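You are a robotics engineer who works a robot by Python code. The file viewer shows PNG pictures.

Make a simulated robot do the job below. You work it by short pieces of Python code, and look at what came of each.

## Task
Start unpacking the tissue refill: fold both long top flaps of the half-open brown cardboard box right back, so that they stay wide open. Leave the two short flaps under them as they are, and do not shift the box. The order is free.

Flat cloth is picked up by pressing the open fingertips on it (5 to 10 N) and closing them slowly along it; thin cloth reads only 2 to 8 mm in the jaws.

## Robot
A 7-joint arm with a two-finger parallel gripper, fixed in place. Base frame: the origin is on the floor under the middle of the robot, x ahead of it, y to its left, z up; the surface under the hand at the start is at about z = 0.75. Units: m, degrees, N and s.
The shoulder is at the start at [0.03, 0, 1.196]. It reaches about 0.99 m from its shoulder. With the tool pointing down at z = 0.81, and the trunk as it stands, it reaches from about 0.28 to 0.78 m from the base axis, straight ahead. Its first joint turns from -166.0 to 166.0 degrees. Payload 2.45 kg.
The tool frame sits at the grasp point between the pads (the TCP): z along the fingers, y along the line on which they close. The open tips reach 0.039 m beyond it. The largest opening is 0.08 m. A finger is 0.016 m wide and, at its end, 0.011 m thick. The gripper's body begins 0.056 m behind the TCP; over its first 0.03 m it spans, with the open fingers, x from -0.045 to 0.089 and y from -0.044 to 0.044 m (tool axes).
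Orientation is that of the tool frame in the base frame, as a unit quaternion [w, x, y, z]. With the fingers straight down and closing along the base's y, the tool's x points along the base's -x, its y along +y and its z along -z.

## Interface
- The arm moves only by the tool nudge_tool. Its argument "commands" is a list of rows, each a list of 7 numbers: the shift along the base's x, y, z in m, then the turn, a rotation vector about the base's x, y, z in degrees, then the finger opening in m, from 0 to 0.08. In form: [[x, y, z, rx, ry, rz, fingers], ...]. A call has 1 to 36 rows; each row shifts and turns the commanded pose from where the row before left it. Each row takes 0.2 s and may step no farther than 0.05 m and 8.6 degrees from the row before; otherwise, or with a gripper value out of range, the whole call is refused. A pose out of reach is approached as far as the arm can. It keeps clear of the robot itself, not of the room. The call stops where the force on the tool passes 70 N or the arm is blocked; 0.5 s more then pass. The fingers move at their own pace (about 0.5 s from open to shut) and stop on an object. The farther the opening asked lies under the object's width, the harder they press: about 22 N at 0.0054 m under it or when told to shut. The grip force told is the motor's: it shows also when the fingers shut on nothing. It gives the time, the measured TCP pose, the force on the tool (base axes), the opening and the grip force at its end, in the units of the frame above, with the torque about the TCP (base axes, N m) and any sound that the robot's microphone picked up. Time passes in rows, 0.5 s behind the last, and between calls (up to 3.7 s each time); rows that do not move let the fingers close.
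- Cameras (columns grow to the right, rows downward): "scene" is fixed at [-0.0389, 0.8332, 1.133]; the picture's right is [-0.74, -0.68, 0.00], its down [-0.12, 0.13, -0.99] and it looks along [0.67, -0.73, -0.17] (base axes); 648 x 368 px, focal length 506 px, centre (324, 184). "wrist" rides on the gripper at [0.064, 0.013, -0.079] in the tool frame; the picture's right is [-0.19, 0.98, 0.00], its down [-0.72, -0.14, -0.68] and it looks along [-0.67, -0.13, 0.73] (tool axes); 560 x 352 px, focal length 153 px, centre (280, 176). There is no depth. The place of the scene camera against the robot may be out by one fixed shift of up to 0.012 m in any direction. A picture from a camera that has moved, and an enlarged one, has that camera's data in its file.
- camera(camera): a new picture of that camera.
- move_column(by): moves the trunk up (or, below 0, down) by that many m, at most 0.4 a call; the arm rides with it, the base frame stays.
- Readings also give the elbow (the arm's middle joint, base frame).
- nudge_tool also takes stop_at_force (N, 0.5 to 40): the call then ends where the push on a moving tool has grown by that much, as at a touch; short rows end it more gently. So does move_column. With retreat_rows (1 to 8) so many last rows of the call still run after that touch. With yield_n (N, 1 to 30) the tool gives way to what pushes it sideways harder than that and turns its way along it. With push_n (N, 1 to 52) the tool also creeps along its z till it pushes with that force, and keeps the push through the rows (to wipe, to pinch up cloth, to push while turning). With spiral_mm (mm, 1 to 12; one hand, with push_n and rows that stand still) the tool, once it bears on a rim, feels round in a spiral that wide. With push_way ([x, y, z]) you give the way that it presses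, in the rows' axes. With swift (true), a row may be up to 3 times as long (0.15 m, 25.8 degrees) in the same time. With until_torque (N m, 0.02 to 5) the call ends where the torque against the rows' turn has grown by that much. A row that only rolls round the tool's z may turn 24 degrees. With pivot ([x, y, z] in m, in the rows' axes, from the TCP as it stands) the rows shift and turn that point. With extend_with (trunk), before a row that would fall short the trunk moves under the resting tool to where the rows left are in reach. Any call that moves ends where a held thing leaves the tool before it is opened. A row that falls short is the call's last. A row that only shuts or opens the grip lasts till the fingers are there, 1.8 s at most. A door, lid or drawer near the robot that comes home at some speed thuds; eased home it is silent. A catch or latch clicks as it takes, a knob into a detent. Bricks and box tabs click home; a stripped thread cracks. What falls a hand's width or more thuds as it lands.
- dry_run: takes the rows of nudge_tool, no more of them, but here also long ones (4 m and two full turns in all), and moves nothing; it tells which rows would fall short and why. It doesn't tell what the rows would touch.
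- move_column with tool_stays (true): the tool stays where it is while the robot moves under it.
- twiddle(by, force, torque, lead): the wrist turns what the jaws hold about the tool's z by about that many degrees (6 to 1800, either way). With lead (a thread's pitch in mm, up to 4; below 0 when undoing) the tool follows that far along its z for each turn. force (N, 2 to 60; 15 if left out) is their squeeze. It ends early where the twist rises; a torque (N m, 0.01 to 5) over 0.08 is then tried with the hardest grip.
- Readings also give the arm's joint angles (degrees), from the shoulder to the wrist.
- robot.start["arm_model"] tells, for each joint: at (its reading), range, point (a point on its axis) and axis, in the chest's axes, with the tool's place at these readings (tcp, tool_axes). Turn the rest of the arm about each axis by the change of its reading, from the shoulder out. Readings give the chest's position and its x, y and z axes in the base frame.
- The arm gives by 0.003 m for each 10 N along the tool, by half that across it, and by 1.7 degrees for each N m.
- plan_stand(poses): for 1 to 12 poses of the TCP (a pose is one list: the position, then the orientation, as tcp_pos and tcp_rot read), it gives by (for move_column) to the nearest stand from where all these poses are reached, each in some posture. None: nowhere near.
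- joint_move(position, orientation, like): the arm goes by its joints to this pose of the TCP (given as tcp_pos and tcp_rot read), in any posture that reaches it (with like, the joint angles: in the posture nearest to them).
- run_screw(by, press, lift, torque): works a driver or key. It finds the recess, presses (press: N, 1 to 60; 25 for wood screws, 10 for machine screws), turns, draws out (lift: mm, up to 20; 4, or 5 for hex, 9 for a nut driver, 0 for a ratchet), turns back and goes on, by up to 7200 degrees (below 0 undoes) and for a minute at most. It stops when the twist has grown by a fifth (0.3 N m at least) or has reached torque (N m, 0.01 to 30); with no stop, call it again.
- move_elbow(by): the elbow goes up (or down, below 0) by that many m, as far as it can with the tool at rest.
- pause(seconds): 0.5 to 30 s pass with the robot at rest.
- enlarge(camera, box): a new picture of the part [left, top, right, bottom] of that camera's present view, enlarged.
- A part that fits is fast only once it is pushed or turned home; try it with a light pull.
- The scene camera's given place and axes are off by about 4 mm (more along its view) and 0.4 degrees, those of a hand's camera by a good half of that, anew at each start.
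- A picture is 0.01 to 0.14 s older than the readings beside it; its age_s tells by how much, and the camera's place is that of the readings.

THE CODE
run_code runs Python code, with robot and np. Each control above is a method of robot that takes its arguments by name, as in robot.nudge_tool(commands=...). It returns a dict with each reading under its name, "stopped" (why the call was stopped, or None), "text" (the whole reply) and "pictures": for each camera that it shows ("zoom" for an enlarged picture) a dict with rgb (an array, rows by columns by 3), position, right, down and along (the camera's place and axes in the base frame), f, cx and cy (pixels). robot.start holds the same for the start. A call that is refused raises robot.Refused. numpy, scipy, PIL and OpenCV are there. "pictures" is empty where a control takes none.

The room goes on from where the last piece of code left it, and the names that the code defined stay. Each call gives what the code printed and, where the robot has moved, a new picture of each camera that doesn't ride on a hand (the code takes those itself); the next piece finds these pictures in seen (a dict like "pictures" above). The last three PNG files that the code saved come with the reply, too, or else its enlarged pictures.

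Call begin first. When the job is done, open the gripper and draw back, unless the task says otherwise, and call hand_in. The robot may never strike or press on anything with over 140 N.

Request:
begin()

```text
The code runs in /workdir/runs/start0.
t: 0.0
tcp_pos: [0.5202, 0.2813, 1.1408]
tcp_rot: [0.0, 0.0, 1.0, 0.0]
wrist_force: [-0.3, 0.2, 0.1]
ft_torque: [-0.01, 0.02, 0.03]
opening: 0.0798
gripper_force: 0.0
joint angles: [-18.4, 30.6, 15.6, 95.4, -9.6, 55.3, 37.5]
elbow: [0.258, 0.0861, 1.5264]
trunk travel left (down, up): [-0.225, 0.315]
chest position: [0.0001, 0.0004, 1.1963]
chest axes: [[1.0, -0.0002, -0.0003], [0.0002, 1.0, -0.0001], [0.0003, 0.0001, 1.0]]
at 0 s; pictures: scene
```

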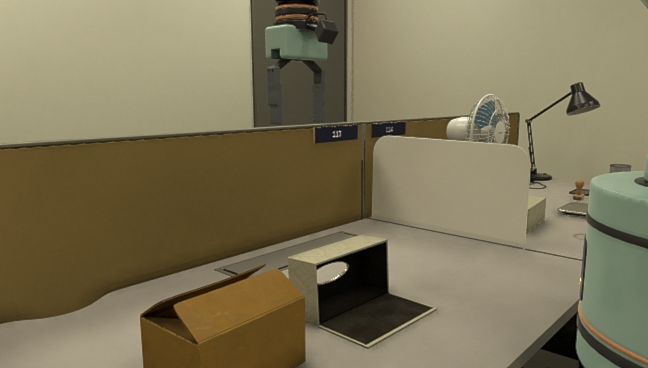

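```python
from PIL import Image
import cv2
print(robot.start.keys())
print(robot.start['arm_model'])
w=robot.camera(camera='wrist')
p=w['pictures']['wrist']
print({k:v for k,v in p.items() if k!='rgb'})
Image.fromarray(p['rgb']).resize((1120,704),Image.LANCZOS).save('w0.png')
z=robot.enlarge(camera='scene',box=[120,240,340,368])
print({k:v for k,v in z['pictures']['zoom'].items() if k!='rgb'}, z['pictures']['zoom']['rgb'].shape)
Image.fromarray(z['pictures']['zoom']['rgb']).save('z0.png')
print({k:v for k,v in robot.start['pictures']['scene'].items() if k!='rgb'})
```

```text
dict_keys(['stopped', 'text', 't', 'tcp_pos', 'tcp_rot', 'wrist_force', 'ft_torque', 'opening', 'gripper_force', 'joint angles', 'elbow', 'trunk travel left (down, up)', 'chest position', 'chest axes', 'pictures', 'arm_model'])
{'at': [-18.43, 30.64, 15.65, 95.38, -9.62, 55.3, 37.5], 'range': [[-164.0, 164.0], [-84.0, 118.0], [-147.0, 147.0], [2.0, 147.0], [-164.0, 164.0], [-115.0, 115.0], [-172.0, 172.0]], 'point': [[0.0297, -0.0001, -0.1728], [0.0296, -0.0001, 0.0003], [0.0884, 0.0195, 0.105], [0.2533, 0.0857, 0.3299], [0.3531, 0.1539, 0.2938], [0.5193, 0.2813, 0.1489], [0.5193, 0.2813, 0.0789]], 'axis': [[0.0003, 0.0001, -1.0], [-0.3162, 0.9487, 0.0], [0.4833, 0.1611, 0.8605], [-0.5246, 0.8402, 0.1374], [0.6525, 0.5005, -0.569], [-0.6086, 0.7934, 0.0], [0.0003, 0.0002, -1.0]], 'slides': [False, False, False, False, False, False, False], 'tcp': [0.5193, 0.2813, -0.0547], 'tool_axes': [[-1.0, 0.0001, -0.0003], [0.0001, 1.0, 0.0002], [0.0003, 0.0002, -1.0]]}
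{'position': array([0.4555, 0.2937, 1.2196]), 'right': array([ 1.945e-01,  9.809e-01, -3.000e-04]), 'down': array([ 0.7186, -0.1424,  0.6807]), 'along': array([ 0.6677, -0.1326, -0.7326]), 'f': 153.1, 'cx': 280.0, 'cy': 176.0, 'age_s': 0.026}
{'position': array([-0.0389,  0.8332,  1.133 ]), 'right': array([-0.7377, -0.6752,  0.    ]), 'down': array([-0.1156,  0.1263, -0.9852]), 'along': array([ 0.6652, -0.7268, -0.1712]), 'f': 1453.4, 'cx': 594.2, 'cy': -161.0, 'age_s': 0.072} (368, 648, 3)
{'position': array([-0.0389,  0.8332,  1.133 ]), 'right': array([-0.7377, -0.6752,  0.    ]), 'down': array([-0.1156,  0.1263, -0.9852]), 'along': array([ 0.6652, -0.7268, -0.1712]), 'f': 505.5, 'cx': 324.0, 'cy': 184.0, 'age_s': 0.072}
at 0 s; pictures: w0.png, z0.png
```

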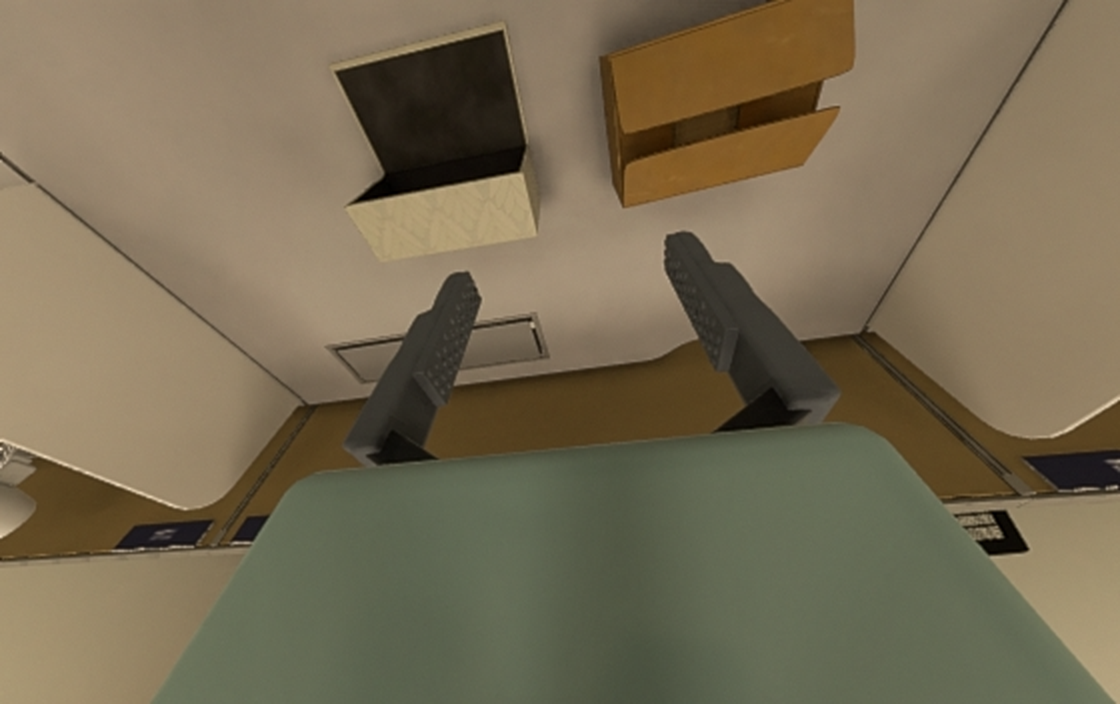

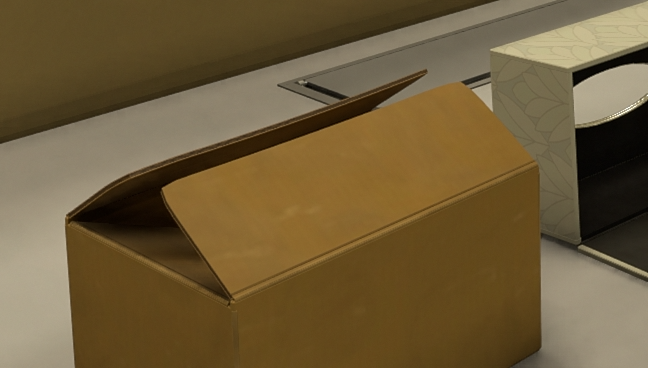

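```python
def save(p,name,s=1):
    im=Image.fromarray(p['rgb'])
    if s!=1: im=im.resize((int(im.width*s),int(im.height*s)),Image.LANCZOS)
    im.save(name)
zw=robot.enlarge(camera='wrist',box=[280,0,450,110])['pictures']['zoom']
print({k:v for k,v in zw.items() if k!='rgb'},zw['rgb'].shape)
save(zw,'zw.png',2)
zs=z['pictures']['zoom']
save(zs,'zs.png',2)
```

```text
{'position': array([0.4555, 0.2937, 1.2196]), 'right': array([ 1.945e-01,  9.809e-01, -3.000e-04]), 'down': array([ 0.7186, -0.1424,  0.6807]), 'along': array([ 0.6677, -0.1326, -0.7326]), 'f': 489.8, 'cx': 8.0, 'cy': 563.2, 'age_s': 0.026} (352, 560, 3)
at 0 s; pictures: zw.png, zs.png
```

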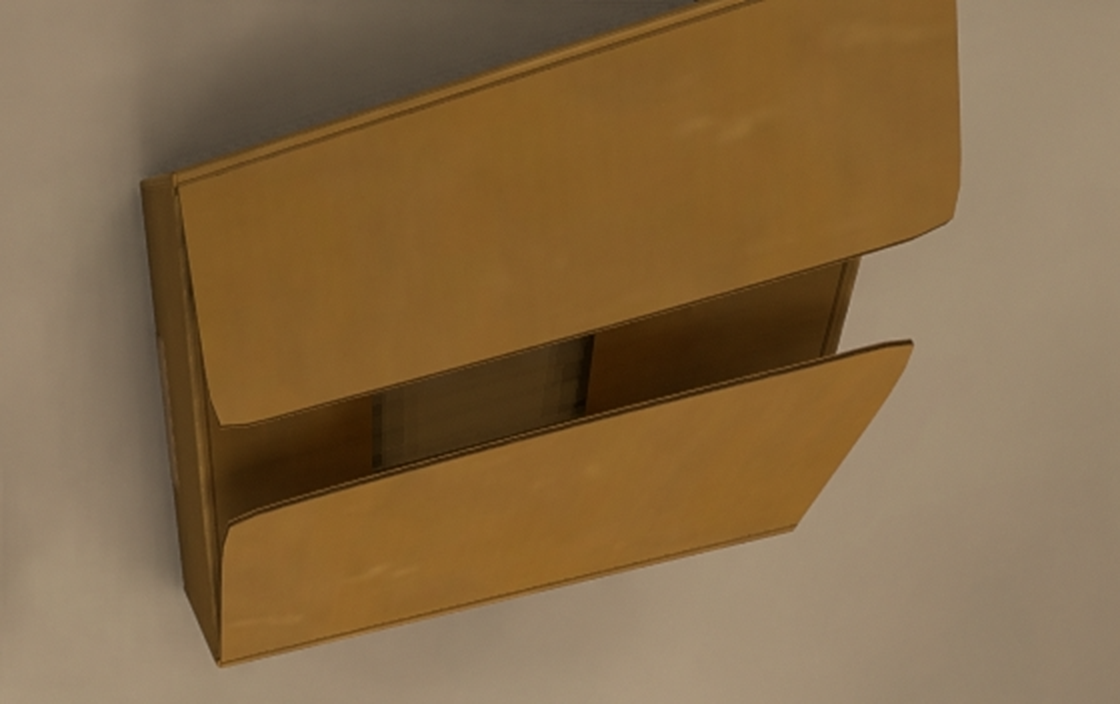

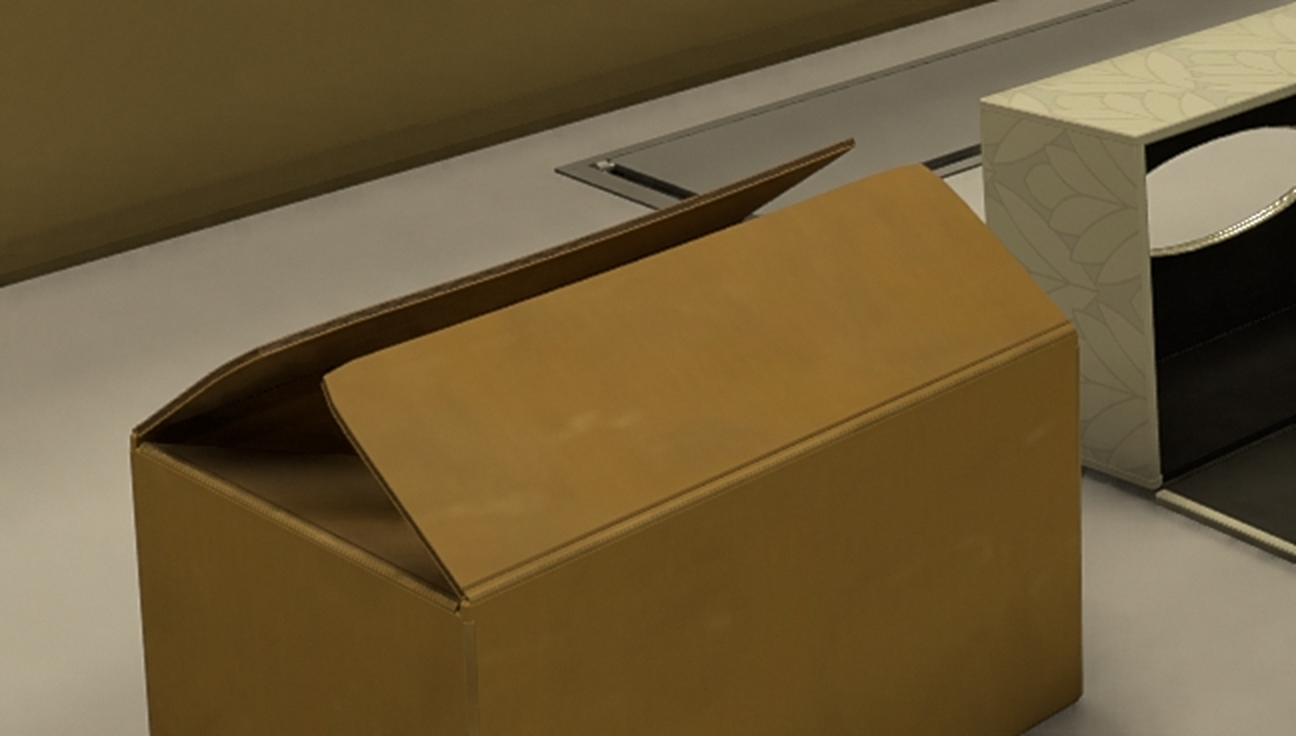

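```python
def ray(p,uv,s=1):
    u,v=uv[0]/s,uv[1]/s
    d=np.array(p['along'])+np.array(p['right'])*(u-p['cx'])/p['f']+np.array(p['down'])*(v-p['cy'])/p['f']
    return np.array(p['position']),d/np.linalg.norm(d)
def tri(rs):
    A=np.zeros((3,3));b=np.zeros(3)
    for o,d in rs:
        M=np.eye(3)-np.outer(d,d);A+=M;b+=M@o
    x=np.linalg.solve(A,b)
    return x,[np.linalg.norm(np.cross(x-o,d)) for o,d in rs]
def onz(r,z):
    o,d=r;return o+d*(z-o[2])/d[2]
def proj(p,X,s=1):
    d=np.array(X)-p['position'];zz=d@p['along']
    return np.array([p['cx']+p['f']*(d@p['right'])/zz,p['cy']+p['f']*(d@p['down'])/zz])*s
np.set_printoptions(precision=4,suppress=True)
for n,a,b in [('A',(177,180),(1075,328)),('C',(795,528),(135,438)),('nt lo',(220,425),(925,165)),('nt hi',(953,217),(325,378)),('ft lo',(230,524),(853,141)),('ft hi',(912,343),(250,352)),('Abot',(141,183),(1082,697))]:
    print(n,*tri([ray(zw,a,2),ray(zs,b,2)]))
for zz in (0.855,0.86,0.865):
    print(zz,'B',onz(ray(zs,(463,600),2),zz),'D',onz(ray(zw,(220,663),2),zz))
```

```text
A [0.4559 0.3376 0.8439] [np.float64(0.0015205272646397507), np.float64(0.0015205272646396136)]
C [0.5778 0.53   0.8435] [np.float64(0.00428489516533113), np.float64(0.004284895165331035)]
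nt lo [0.5085 0.3411 0.8759] [np.float64(0.002163795230686856), np.float64(0.002163795230686726)]
nt hi [0.4998 0.5246 0.8788] [np.float64(0.0034022294394046265), np.float64(0.003402229439404474)]
ft lo [0.5341 0.3429 0.877 ] [np.float64(0.001595219549516805), np.float64(0.0015952195495168614)]
ft hi [0.5263 0.5264 0.8775] [np.float64(0.0026262945263742375), np.float64(0.0026262945263743967)]
Abot [0.4546 0.3372 0.7428] [np.float64(0.0015013299505299265), np.float64(0.0015013299505297387)]
0.855 B [0.4282 0.5353 0.855 ] D [0.5828 0.3418 0.855 ]
0.86 B [0.4198 0.5407 0.86  ] D [0.5811 0.3411 0.86  ]
0.865 B [0.4114 0.5461 0.865 ] D [0.5793 0.3404 0.865 ]
at 0 s; pictures: none, as the robot has not moved
```

```python
from scipy.spatial.transform import Rotation as Rot
state={'pos':np.array(robot.start['tcp_pos']),'R':Rot.from_quat(np.roll(robot.start['tcp_rot'],-1)),'f':0.08}
def upd(r):
    state['last']=r
    return r
def show(r):
    print({k:r[k] for k in ('stopped','tcp_pos','tcp_rot','wrist_force','ft_torque','opening','joint angles') if k in r})
def rows_to(pos,R=None,f=None,step=0.03,astep=6,frm=None):
    p0,R0=(state['pos'],state['R']) if frm is None else frm
    R=R0 if R is None else R
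    f=state['f'] if f is None else f
    d=np.array(pos)-p0; rv=(R*R0.inv()).as_rotvec(degrees=True)
    n=int(max(1,np.ceil(np.linalg.norm(d)/step),np.ceil(np.linalg.norm(rv)/astep)))
    return [list(d/n)+list(rv/n)+[f] for _ in range(n)]
def go(pos,R=None,f=None,step=0.03,astep=6,quiet=False,**kw):
    rows=rows_to(pos,R,f,step,astep)
    r=robot.nudge_tool(commands=[[float(x) for x in q] for q in rows],**kw)
    if r['stopped'] is None:
        state['pos']=np.array(pos,float)
        if R is not None: state['R']=R
    else:
        state['pos']=np.array(r['tcp_pos']);state['R']=Rot.from_quat(np.roll(r['tcp_rot'],-1))
    if f is not None: state['f']=f
    if not quiet: show(r)
    return upd(r)
R0=state['R']
views={}
go([0.45,0.43,1.04])
views['a']=robot.camera(camera='wrist')['pictures']['wrist']; save(views['a'],'a.png',2)
go([0.43,0.50,1.0],f=0.0)
views['b']=robot.camera(camera='wrist')['pictures']['wrist']; save(views['b'],'b.png',2)
go([0.43,0.35,1.0])
views['c']=robot.camera(camera='wrist')['pictures']['wrist']; save(views['c'],'c.png',2)
print(state['last']['text'])
```

```text
{'stopped': None, 'tcp_pos': [0.4492, 0.4311, 1.0384], 'tcp_rot': [0.0, 0.0, 1.0, -0.001], 'wrist_force': [0.0, -0.4, -0.1], 'ft_torque': [0.02, 0.02, 0.0], 'opening': 0.0798, 'joint angles': [-36.5, 43.0, 13.7, 91.0, -12.7, 47.6, 55.2]}
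{'stopped': None, 'tcp_pos': [0.4281, 0.4989, 1.0008], 'tcp_rot': [-0.002, 0.001, 1.0, -0.001], 'wrist_force': [-0.5, -0.2, -0.2], 'ft_torque': [-0.03, 0.0, -0.06], 'opening': 0.0001, 'joint angles': [-43.4, 50.7, 12.6, 82.3, -13.0, 48.7, 60.3]}
{'stopped': None, 'tcp_pos': [0.432, 0.3496, 0.9983], 'tcp_rot': [0.0, 0.0, 1.0, 0.0], 'wrist_force': [0.7, -0.9, -0.2], 'ft_torque': [0.01, -0.06, -0.01], 'opening': 0.0001, 'joint angles': [-31.0, 39.6, 13.2, 106.1, -14.3, 35.9, 53.0]}
t: 5.2
tcp_pos: [0.432, 0.3496, 0.9983]
tcp_rot: [0.0, 0.0, 1.0, 0.0]
wrist_force: [0.7, -0.9, -0.2]
ft_torque: [0.01, -0.06, -0.01]
opening: 0.0001
gripper_force: 21.3
joint angles: [-31.0, 39.6, 13.2, 106.1, -14.3, 35.9, 53.0]
elbow: [0.271, 0.1567, 1.4826]
joints allow a turn about the tool's z of: [170.0, -260.0]
trunk travel left (down, up): [-0.225, 0.315]
chest position: [0.0, 0.0004, 1.1961]
chest axes: [[1.0, -0.0002, -0.0003], [0.0002, 1.0, 0.0], [0.0003, 0.0, 1.0]]
at 5 s; pictures: scene, a.png, b.png, c.png
```

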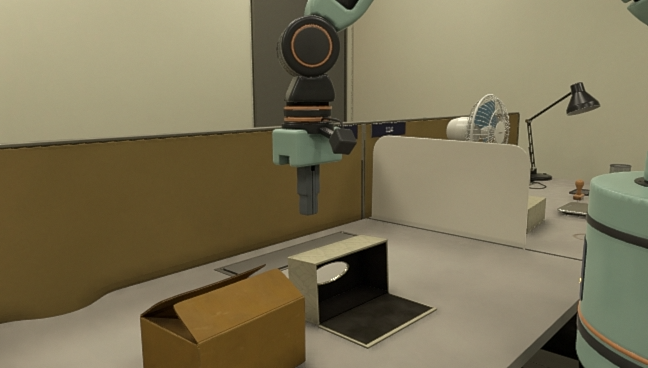

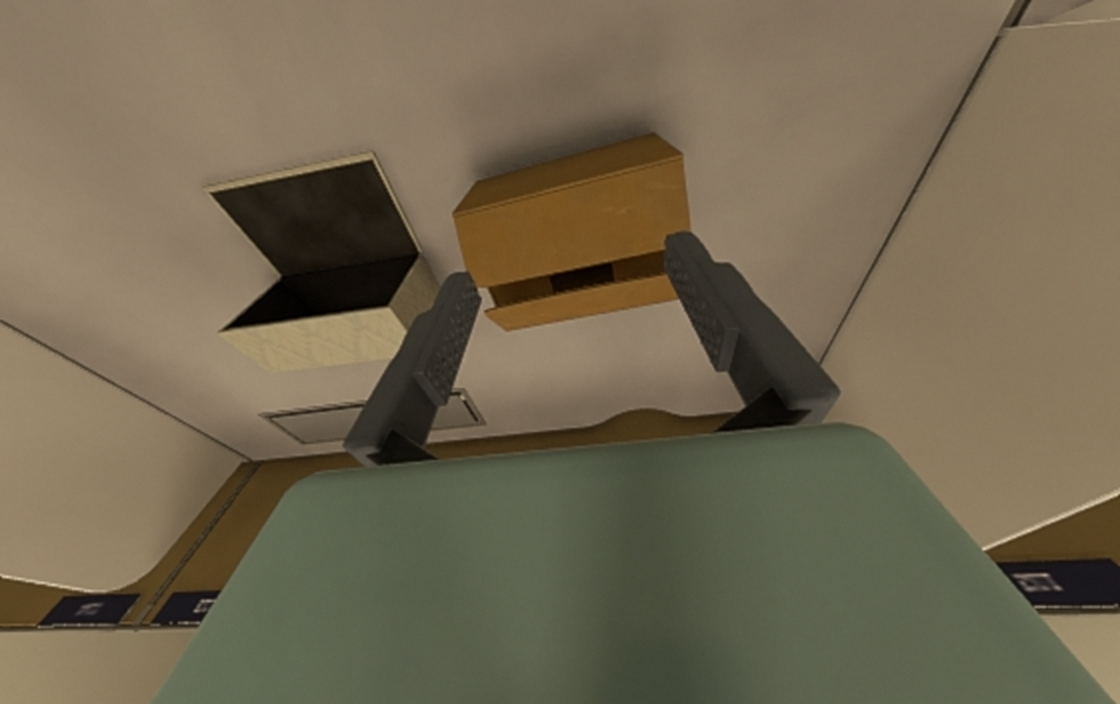

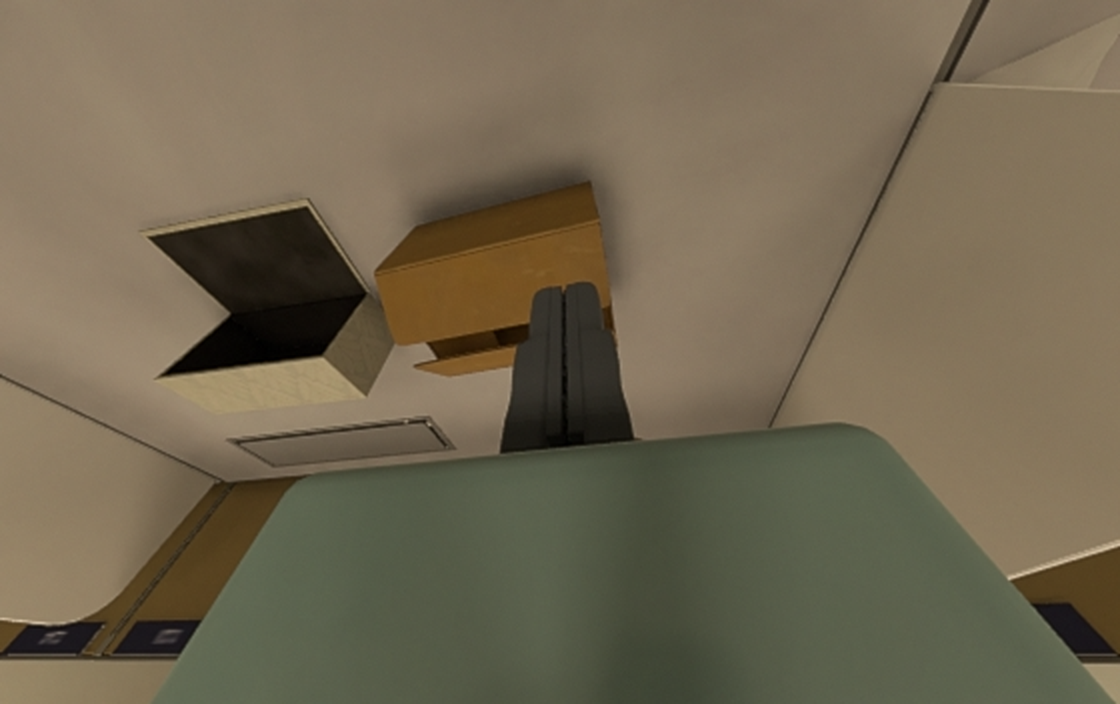

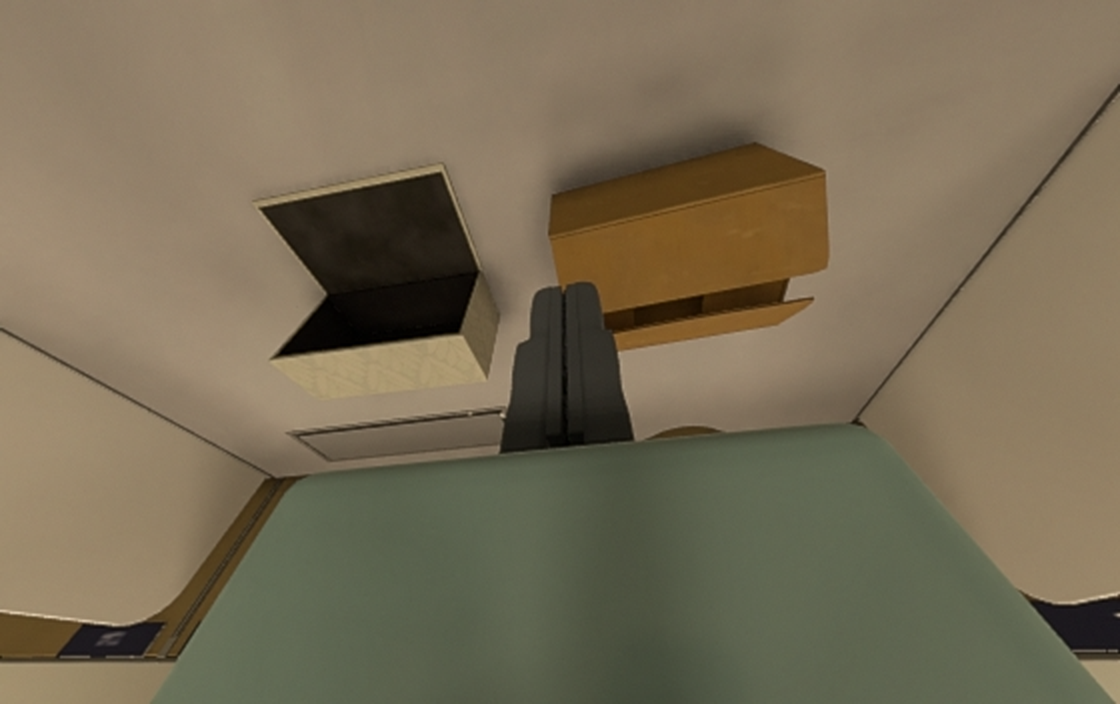

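```python
def wzoom(pts,name,margin=12,s=2):
    p=robot.camera(camera='wrist')['pictures']['wrist']
    uv=np.array([proj(p,X) for X in pts])
    l,t=np.maximum(uv.min(0)-margin,0);r,b=np.minimum(uv.max(0)+margin,[560,352])
    zz=robot.enlarge(camera='wrist',box=[int(l),int(t),int(r),int(b)])['pictures']['zoom']
    views[name]=zz;views[name+'_full']=p
    save(zz,name+'.png',s)
    return zz
boxpts=[[x,y,z] for x in (0.45,0.585) for y in (0.335,0.535) for z in (0.745,0.88)]
go([0.43,0.33,1.0],f=0.08)
wzoom(boxpts,'d')
go([0.52,0.42,0.98])
wzoom(boxpts,'e')
go([0.50,0.55,0.98])
wzoom(boxpts,'f')
```

```text
{'stopped': None, 'tcp_pos': [0.4316, 0.3304, 0.9993], 'tcp_rot': [-0.001, 0.0, 1.0, 0.0], 'wrist_force': [0.0, -0.3, 0.8], 'ft_torque': [-0.04, 0.01, 0.02], 'opening': 0.08, 'joint angles': [-29.2, 38.4, 13.1, 108.7, -14.3, 34.6, 51.4]}
{'stopped': None, 'tcp_pos': [0.5221, 0.4222, 0.9774], 'tcp_rot': [-0.002, 0.0, 1.0, -0.001], 'wrist_force': [-0.7, 0.5, 0.0], 'ft_torque': [0.04, -0.01, 0.04], 'opening': 0.08, 'joint angles': [-32.8, 53.8, 12.7, 80.0, -13.8, 47.9, 49.7]}
{'stopped': None, 'tcp_pos': [0.4999, 0.5478, 0.9782], 'tcp_rot': [-0.001, 0.0, 1.0, -0.001], 'wrist_force': [-0.3, 0.1, -0.3], 'ft_torque': [0.01, -0.03, 0.01], 'opening': 0.08, 'joint angles': [-43.9, 64.2, 12.1, 57.3, -12.6, 59.8, 55.7]}
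at 9 s; pictures: scene, d.png, e.png, f.png
```

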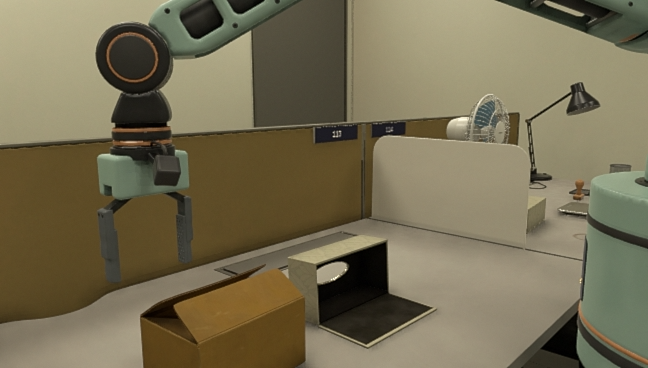

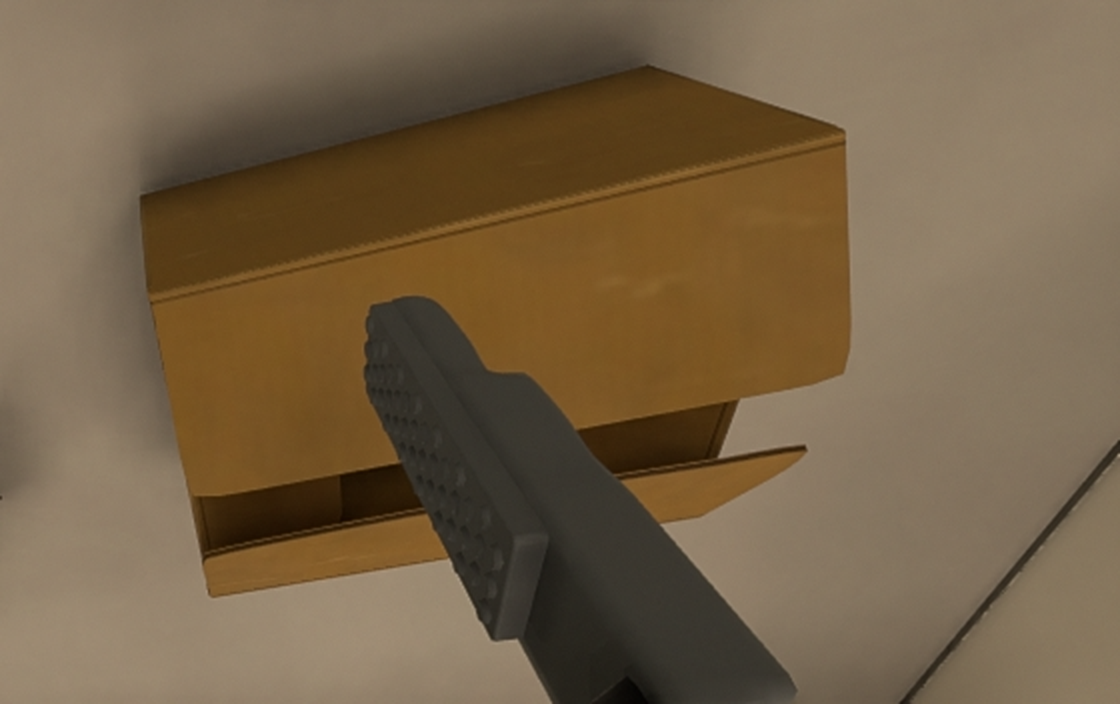

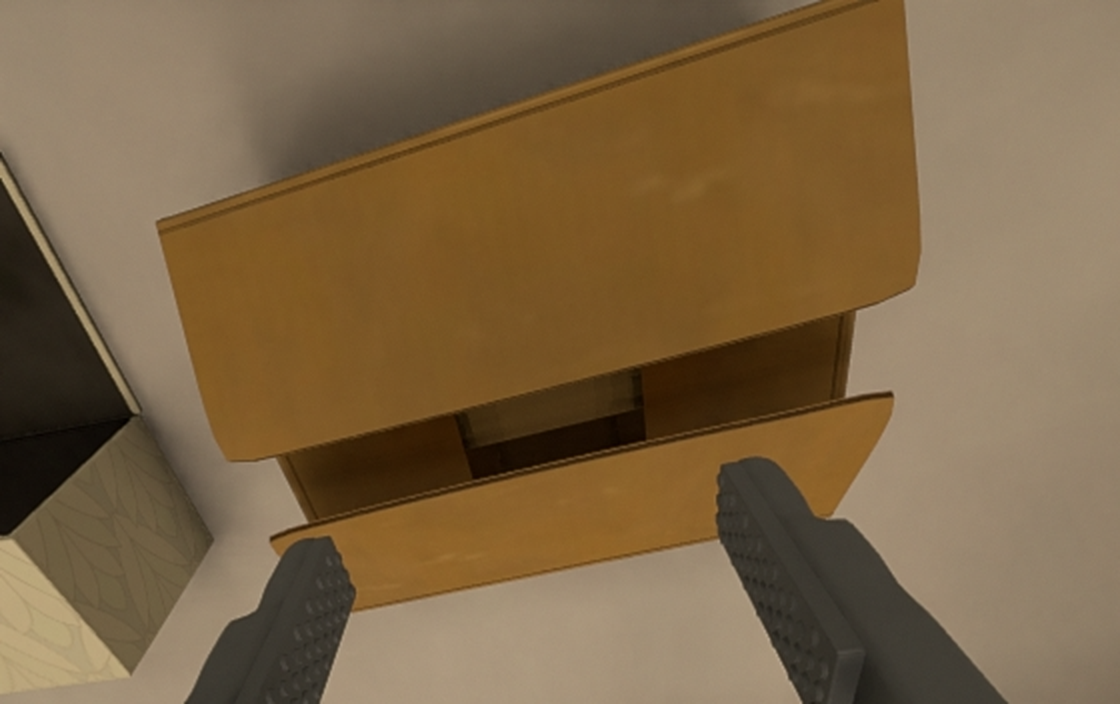

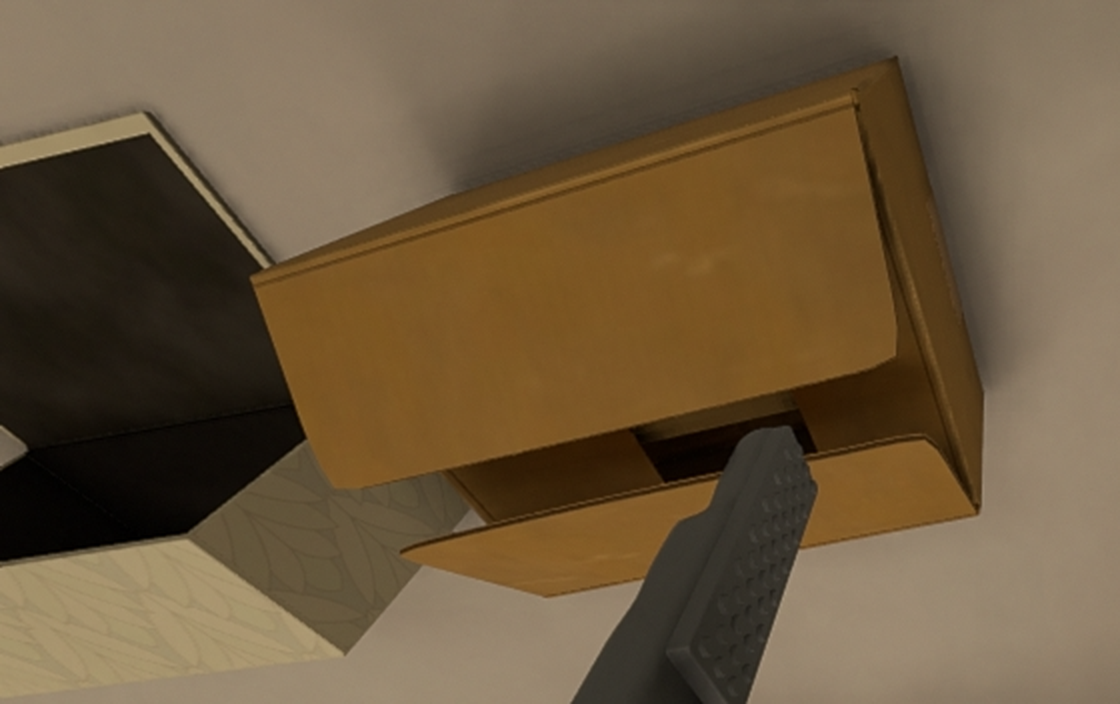

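```python
views['zw']=zw
obs={'A':{'zw':(177,180),'d':(150,297),'e':(158,226),'f':(252,280)},
'B':{'d':(845,136),'f':(856,98)},
'C':{'zw':(795,528),'d':(702,516),'e':(832,516),'f':(978,513)},
'D':{'zw':(220,663),'d':(212,596),'f':(548,597)},
'ntlo':{'zw':(220,425),'d':(194,494),'e':(229,460),'f':(335,488)},
'nthi':{'zw':(953,217),'d':(844,373),'e':(914,286),'f':(895,356)},
'ftlo':{'zw':(230,524),'d':(204,556),'e':(272,539),'f':(402,552)},
'fthi':{'zw':(912,343),'d':(806,448),'e':(892,394),'f':(926,437)},
'Abot':{'zw':(141,183),'d':(140,196)},
'Bbot':{'d':(650,66),'f':(896,57)}}
P={}
for n,o in obs.items():
    x,e=tri([ray(views[k],uv,2) for k,uv in o.items()]);P[n]=x
    print(n,x,np.round(e,4))
# short flap edges on z=0.845
for k,uv in [('e',(456,414)),('e',(472,478)),('e',(641,368)),('e',(646,438)),('zw',(372,398)),('zw',(595,336)),('f',(634,428)),('f',(795,392))]:
    print(k,uv,onz(ray(views[k],uv,2),0.845),onz(ray(views[k],uv,2),0.835))
```

```text
A [0.4568 0.3372 0.8503] [0.0007 0.0009 0.0001 0.0007]
B [0.4501 0.5244 0.8498] [0.0006 0.0006]
C [0.5786 0.5287 0.8504] [0.0009 0.0007 0.0009 0.0011]
D [0.5852 0.3425 0.8498] [0.0006 0.0008 0.0004]
ntlo [0.5088 0.3414 0.8825] [0.0003 0.0005 0.0001 0.0005]
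nthi [0.5013 0.5229 0.8844] [0.0009 0.0002 0.001  0.0005]
ftlo [0.5341 0.3424 0.8831] [0.0007 0.0013 0.0002 0.0006]
fthi [0.5268 0.5244 0.8826] [0.0009 0.0007 0.0012 0.0006]
Abot [0.4555 0.3368 0.7531] [0.0005 0.0005]
Bbot [0.4484 0.5245 0.7503] [0.0006 0.0006]
e (456, 414) [0.5203 0.4027 0.845 ] [0.5233 0.4012 0.835 ]
e (472, 478) [0.5424 0.4028 0.845 ] [0.5464 0.4013 0.835 ]
e (641, 368) [0.5181 0.4633 0.845 ] [0.521  0.4647 0.835 ]
e (646, 438) [0.5402 0.4639 0.845 ] [0.5441 0.4654 0.835 ]
zw (372, 398) [0.5172 0.3934 0.845 ] [0.5188 0.3961 0.835 ]
zw (595, 336) [0.5148 0.4579 0.845 ] [0.5164 0.4623 0.835 ]
f (634, 428) [0.5229 0.4179 0.845 ] [0.5271 0.4111 0.835 ]
f (795, 392) [0.5212 0.4781 0.845 ] [0.5253 0.4741 0.835 ]
at 9 s; pictures: none, as the robot has not moved
```

```python
O=(P['A']+P['B']+P['C']+P['D'])/4
vv=(P['B']+P['C']-P['A']-P['D']);vv[2]=0;vv/=np.linalg.norm(vv)
uu=np.array([vv[1],-vv[0],0]);yaw=np.degrees(np.arctan2(uu[1],uu[0]))
print(O,uu,yaw)
def W(u,v,z): 
    x=O+uu*u+vv*v; x[2]=z; return x
def L(X): 
    d=np.array(X)-O; return np.array([d@uu,d@vv,X[2]])
for k in P: print(k,L(P[k]))
RB=Rot.from_euler('z',yaw,degrees=True)*R0
r=go(W(0,0,0.96),RB,f=0.0)
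r=robot.pause(seconds=1.0);show(r)
zf=robot.enlarge(camera='wrist',box=[230,110,340,180])['pictures']['zoom'];save(zf,'zf.png',2)
sc=robot.camera(camera='scene')['pictures']['scene']
c=proj(sc,W(0,0,0.93));print(c)
zs2=robot.enlarge(camera='scene',box=[int(c[0]-100),int(c[1]-65),int(c[0]+100),int(c[1]+48)])['pictures']['zoom'];save(zs2,'zs2.png',2)
rows=rows_to(W(0,0,0.90))+rows_to(W(0.09,0,0.94),frm=(W(0,0,0.90),RB))+rows_to(W(0.13,0,0.89),frm=(W(0.09,0,0.94),RB))+rows_to(W(0.09,0,0.84),frm=(W(0.13,0,0.89),RB))
print(robot.dry_run(commands=[[float(x) for x in q] for q in rows])['text'])
```

```text
[0.5176 0.4332 0.8501] [0.9994 0.0358 0.    ] 2.0499012819844107
A [-0.0643 -0.0937  0.8503]
B [-0.0643  0.0936  0.8498]
C [0.0643 0.0932 0.8504]
D [ 0.0643 -0.0931  0.8498]
ntlo [-0.0121 -0.0914  0.8825]
nthi [-0.0131  0.0903  0.8844]
ftlo [ 0.0132 -0.0913  0.8831]
fthi [0.0124 0.0908 0.8826]
Abot [-0.0656 -0.0941  0.7531]
Bbot [-0.0659  0.0937  0.7503]
{'stopped': None, 'tcp_pos': [0.5176, 0.4324, 0.9579], 'tcp_rot': [0.0, -0.017, 1.0, -0.001], 'wrist_force': [-0.2, -0.2, -0.4], 'ft_torque': [-0.01, 0.02, 0.01], 'opening': 0.0, 'joint angles': [-33.5, 56.2, 13.4, 78.9, -15.3, 46.6, 49.6]}
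{'stopped': None, 'tcp_pos': [0.5175, 0.4323, 0.9579], 'tcp_rot': [0.0, -0.017, 1.0, -0.001], 'wrist_force': [0.5, -0.3, -0.9], 'ft_torque': [-0.04, -0.01, 0.01], 'opening': 0.0, 'joint angles': [-33.5, 56.2, 13.4, 78.9, -15.3, 46.6, 49.6]}
[221.9249 245.8626]
every row is in reach
at 12 s; pictures: scene, zf.png, zs2.png
```

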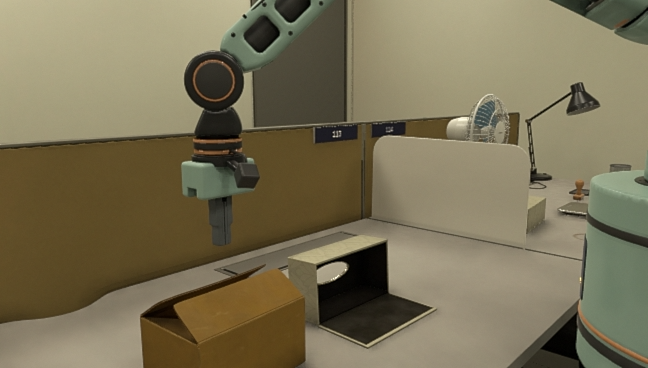

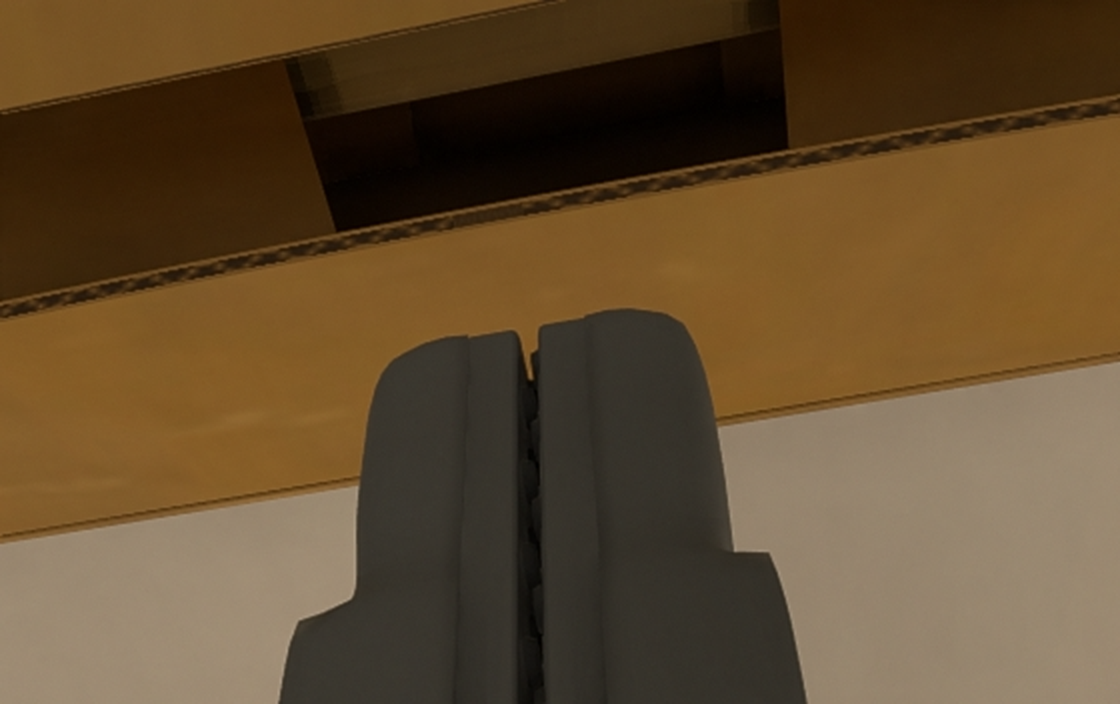

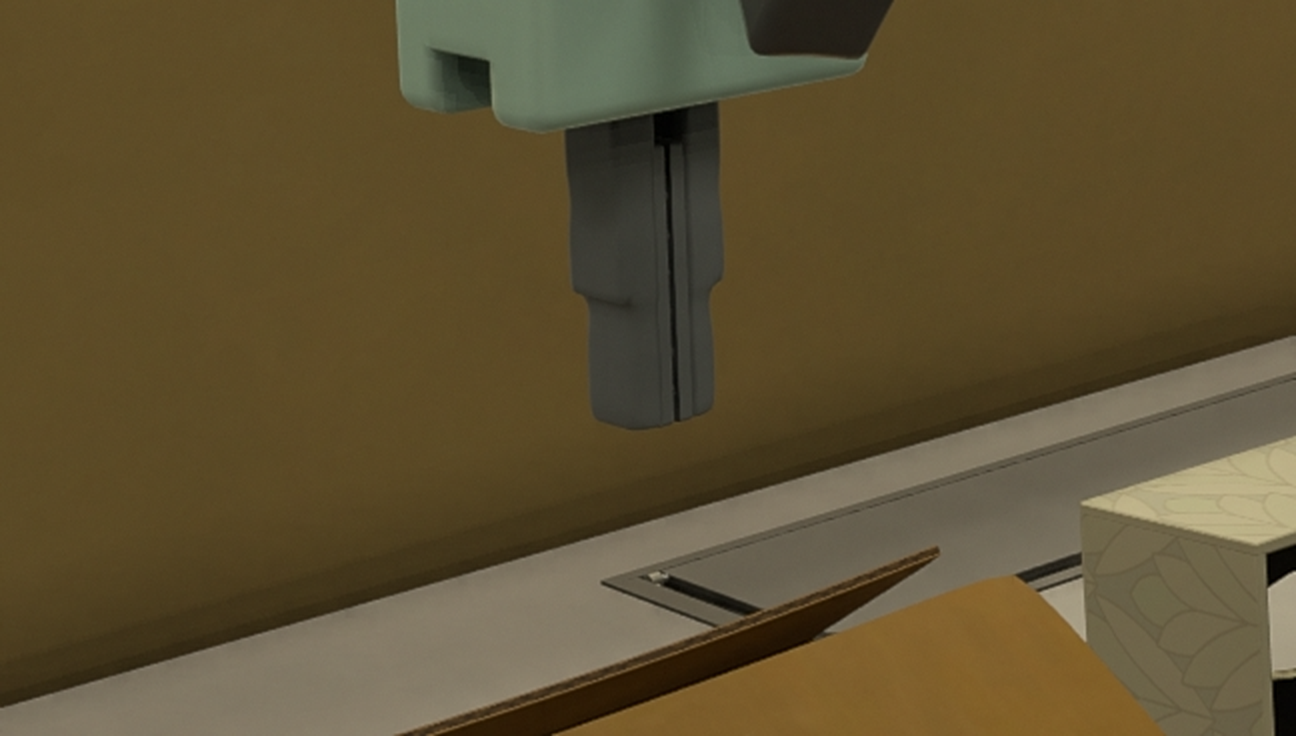

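```python
from scipy.optimize import least_squares
sobs={'A':(1075,328),'B':(463,600),'C':(135,438),'ntlo':(925,165),'nthi':(325,378),'ftlo':(853,141),'Abot':(1082,697)}
def sh(p,d):
    q=dict(p);q['position']=np.array(p['position'])+d;return q
res=least_squares(lambda d:np.concatenate([proj(sh(zs,d),P[k],2)-np.array(v) for k,v in sobs.items()]+[d*300]),np.zeros(3))
dS=res.x;print(dS,res.fun)
r=state['last']
rr=robot.pause(seconds=0.5)
tp=np.array(rr['tcp_pos']);Rt=Rot.from_quat(np.roll(rr['tcp_rot'],-1))
x,e=tri([ray(zf,(528,328),2),ray(sh(zs2,dS),(678,421),2)])
print('tip front edge',x,e,'tool',Rt.inv().apply(x-tp))
o,d=ray(zf,(528,328),2);o=Rt.inv().apply(o-tp);d=Rt.inv().apply(d)
for xx in (0.007,0.008,0.009): print(o+d*(xx-o[0])/d[0])
# mid edge of flaps
for uv in [(300,55),(560,188)]:
    for zz in (0.881,0.883,0.885): print(uv,L(onz(ray(zf,uv,2),zz)))
```

```text
[0.0018 0.0014 0.0079] [  1.4062   4.095   -1.9902   6.1291  -2.6841  -7.6729  -1.2774   3.3791
  -0.3353  -1.11     4.2001   4.7289   1.6002 -10.1615   0.5441   0.4067
   2.378 ]
tip front edge [0.5109 0.4348 0.9415] [np.float64(0.0002546863903675661), np.float64(0.0002546863903675181)] tool [0.0065 0.0028 0.0165]
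[0.007  0.0031 0.0153]
[0.008  0.0032 0.0136]
[0.009  0.0034 0.0119]
(300, 55) [-0.0063 -0.021   0.881 ]
(300, 55) [-0.007  -0.0205  0.883 ]
(300, 55) [-0.0078 -0.0201  0.885 ]
(560, 188) [0.0129 0.0024 0.881 ]
(560, 188) [0.0119 0.0025 0.883 ]
(560, 188) [0.0109 0.0026 0.885 ]
at 13 s; pictures: scene
```

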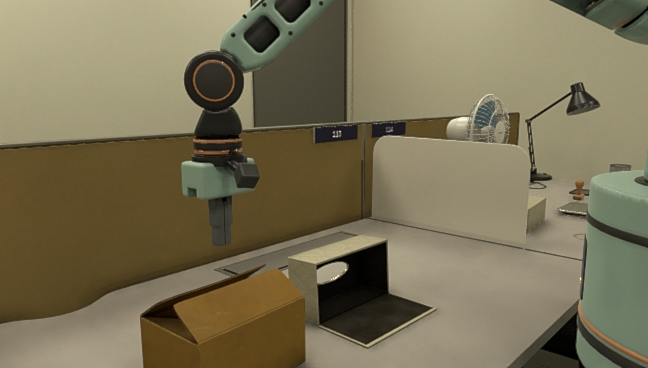

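```python
go(W(0,0,1.0),f=0.08)
RC=Rot.from_euler('z',90,degrees=True)*RB
r=go(W(-0.0455,0,0.99),RC,astep=8)
r=go(W(-0.0455,0,0.945))
r=robot.pause(seconds=2.0);show(r);print(r['text'])
p=robot.camera(camera='wrist')['pictures']['wrist'];views['g_full']=p;save(p,'g_full.png',2)
g=wzoom([W(u,v,z) for u in (-0.03,0.03) for v in (-0.05,0.09) for z in (0.86,0.92)],'g',margin=4)
def szoom(name,box=(100,200,340,368),s=2):
    q=robot.enlarge(camera='scene',box=list(box))['pictures']['zoom'];q=sh(q,dS);views[name]=q;save(q,name+'.png',s);return q
gs=szoom('gs')
```

```text
{'stopped': None, 'tcp_pos': [0.5177, 0.4316, 1.0007], 'tcp_rot': [0.0, -0.017, 1.0, 0.0], 'wrist_force': [-0.2, 0.4, 0.5], 'ft_torque': [-0.01, 0.0, -0.01], 'opening': 0.0794, 'joint angles': [-33.0, 52.3, 14.0, 79.4, -14.4, 50.0, 49.0]}
{'stopped': None, 'tcp_pos': [0.4714, 0.4305, 0.9905], 'tcp_rot': [-0.001, 0.72, -0.694, 0.001], 'wrist_force': [0.7, 0.2, -0.4], 'ft_torque': [-0.01, -0.01, 0.01], 'opening': 0.0794, 'joint angles': [-22.6, 53.5, 33.8, 87.8, -36.0, 49.8, -22.7]}
{'stopped': None, 'tcp_pos': [0.4717, 0.4345, 0.9468], 'tcp_rot': [-0.001, 0.719, -0.694, 0.001], 'wrist_force': [0.2, 0.0, -0.7], 'ft_torque': [0.01, 0.01, -0.03], 'opening': 0.0794, 'joint angles': [-24.2, 57.4, 31.5, 87.1, -37.7, 46.3, -21.5]}
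{'stopped': None, 'tcp_pos': [0.4715, 0.4344, 0.9469], 'tcp_rot': [-0.001, 0.719, -0.694, 0.001], 'wrist_force': [0.1, 0.1, -1.4], 'ft_torque': [0.0, 0.03, 0.03], 'opening': 0.0794, 'joint angles': [-24.2, 57.4, 31.5, 87.2, -37.7, 46.3, -21.5]}
t: 19.5
tcp_pos: [0.4715, 0.4344, 0.9469]
tcp_rot: [-0.001, 0.719, -0.694, 0.001]
wrist_force: [0.1, 0.1, -1.4]
mean force: [0.01, 0.03, -0.08]
ft_torque: [0.0, 0.03, 0.03]
opening: 0.0794
gripper_force: 0.1
joint angles: [-24.2, 57.4, 31.5, 87.2, -37.7, 46.3, -21.5]
elbow: [0.3529, 0.1663, 1.389]
trunk travel left (down, up): [-0.225, 0.315]
chest position: [-0.0002, -0.0001, 1.1972]
chest axes: [[1.0, 0.0, -0.0003], [0.0, 1.0, -0.0002], [0.0003, 0.0002, 1.0]]
at 20 s; pictures: scene, g_full.png, g.png, gs.png
```

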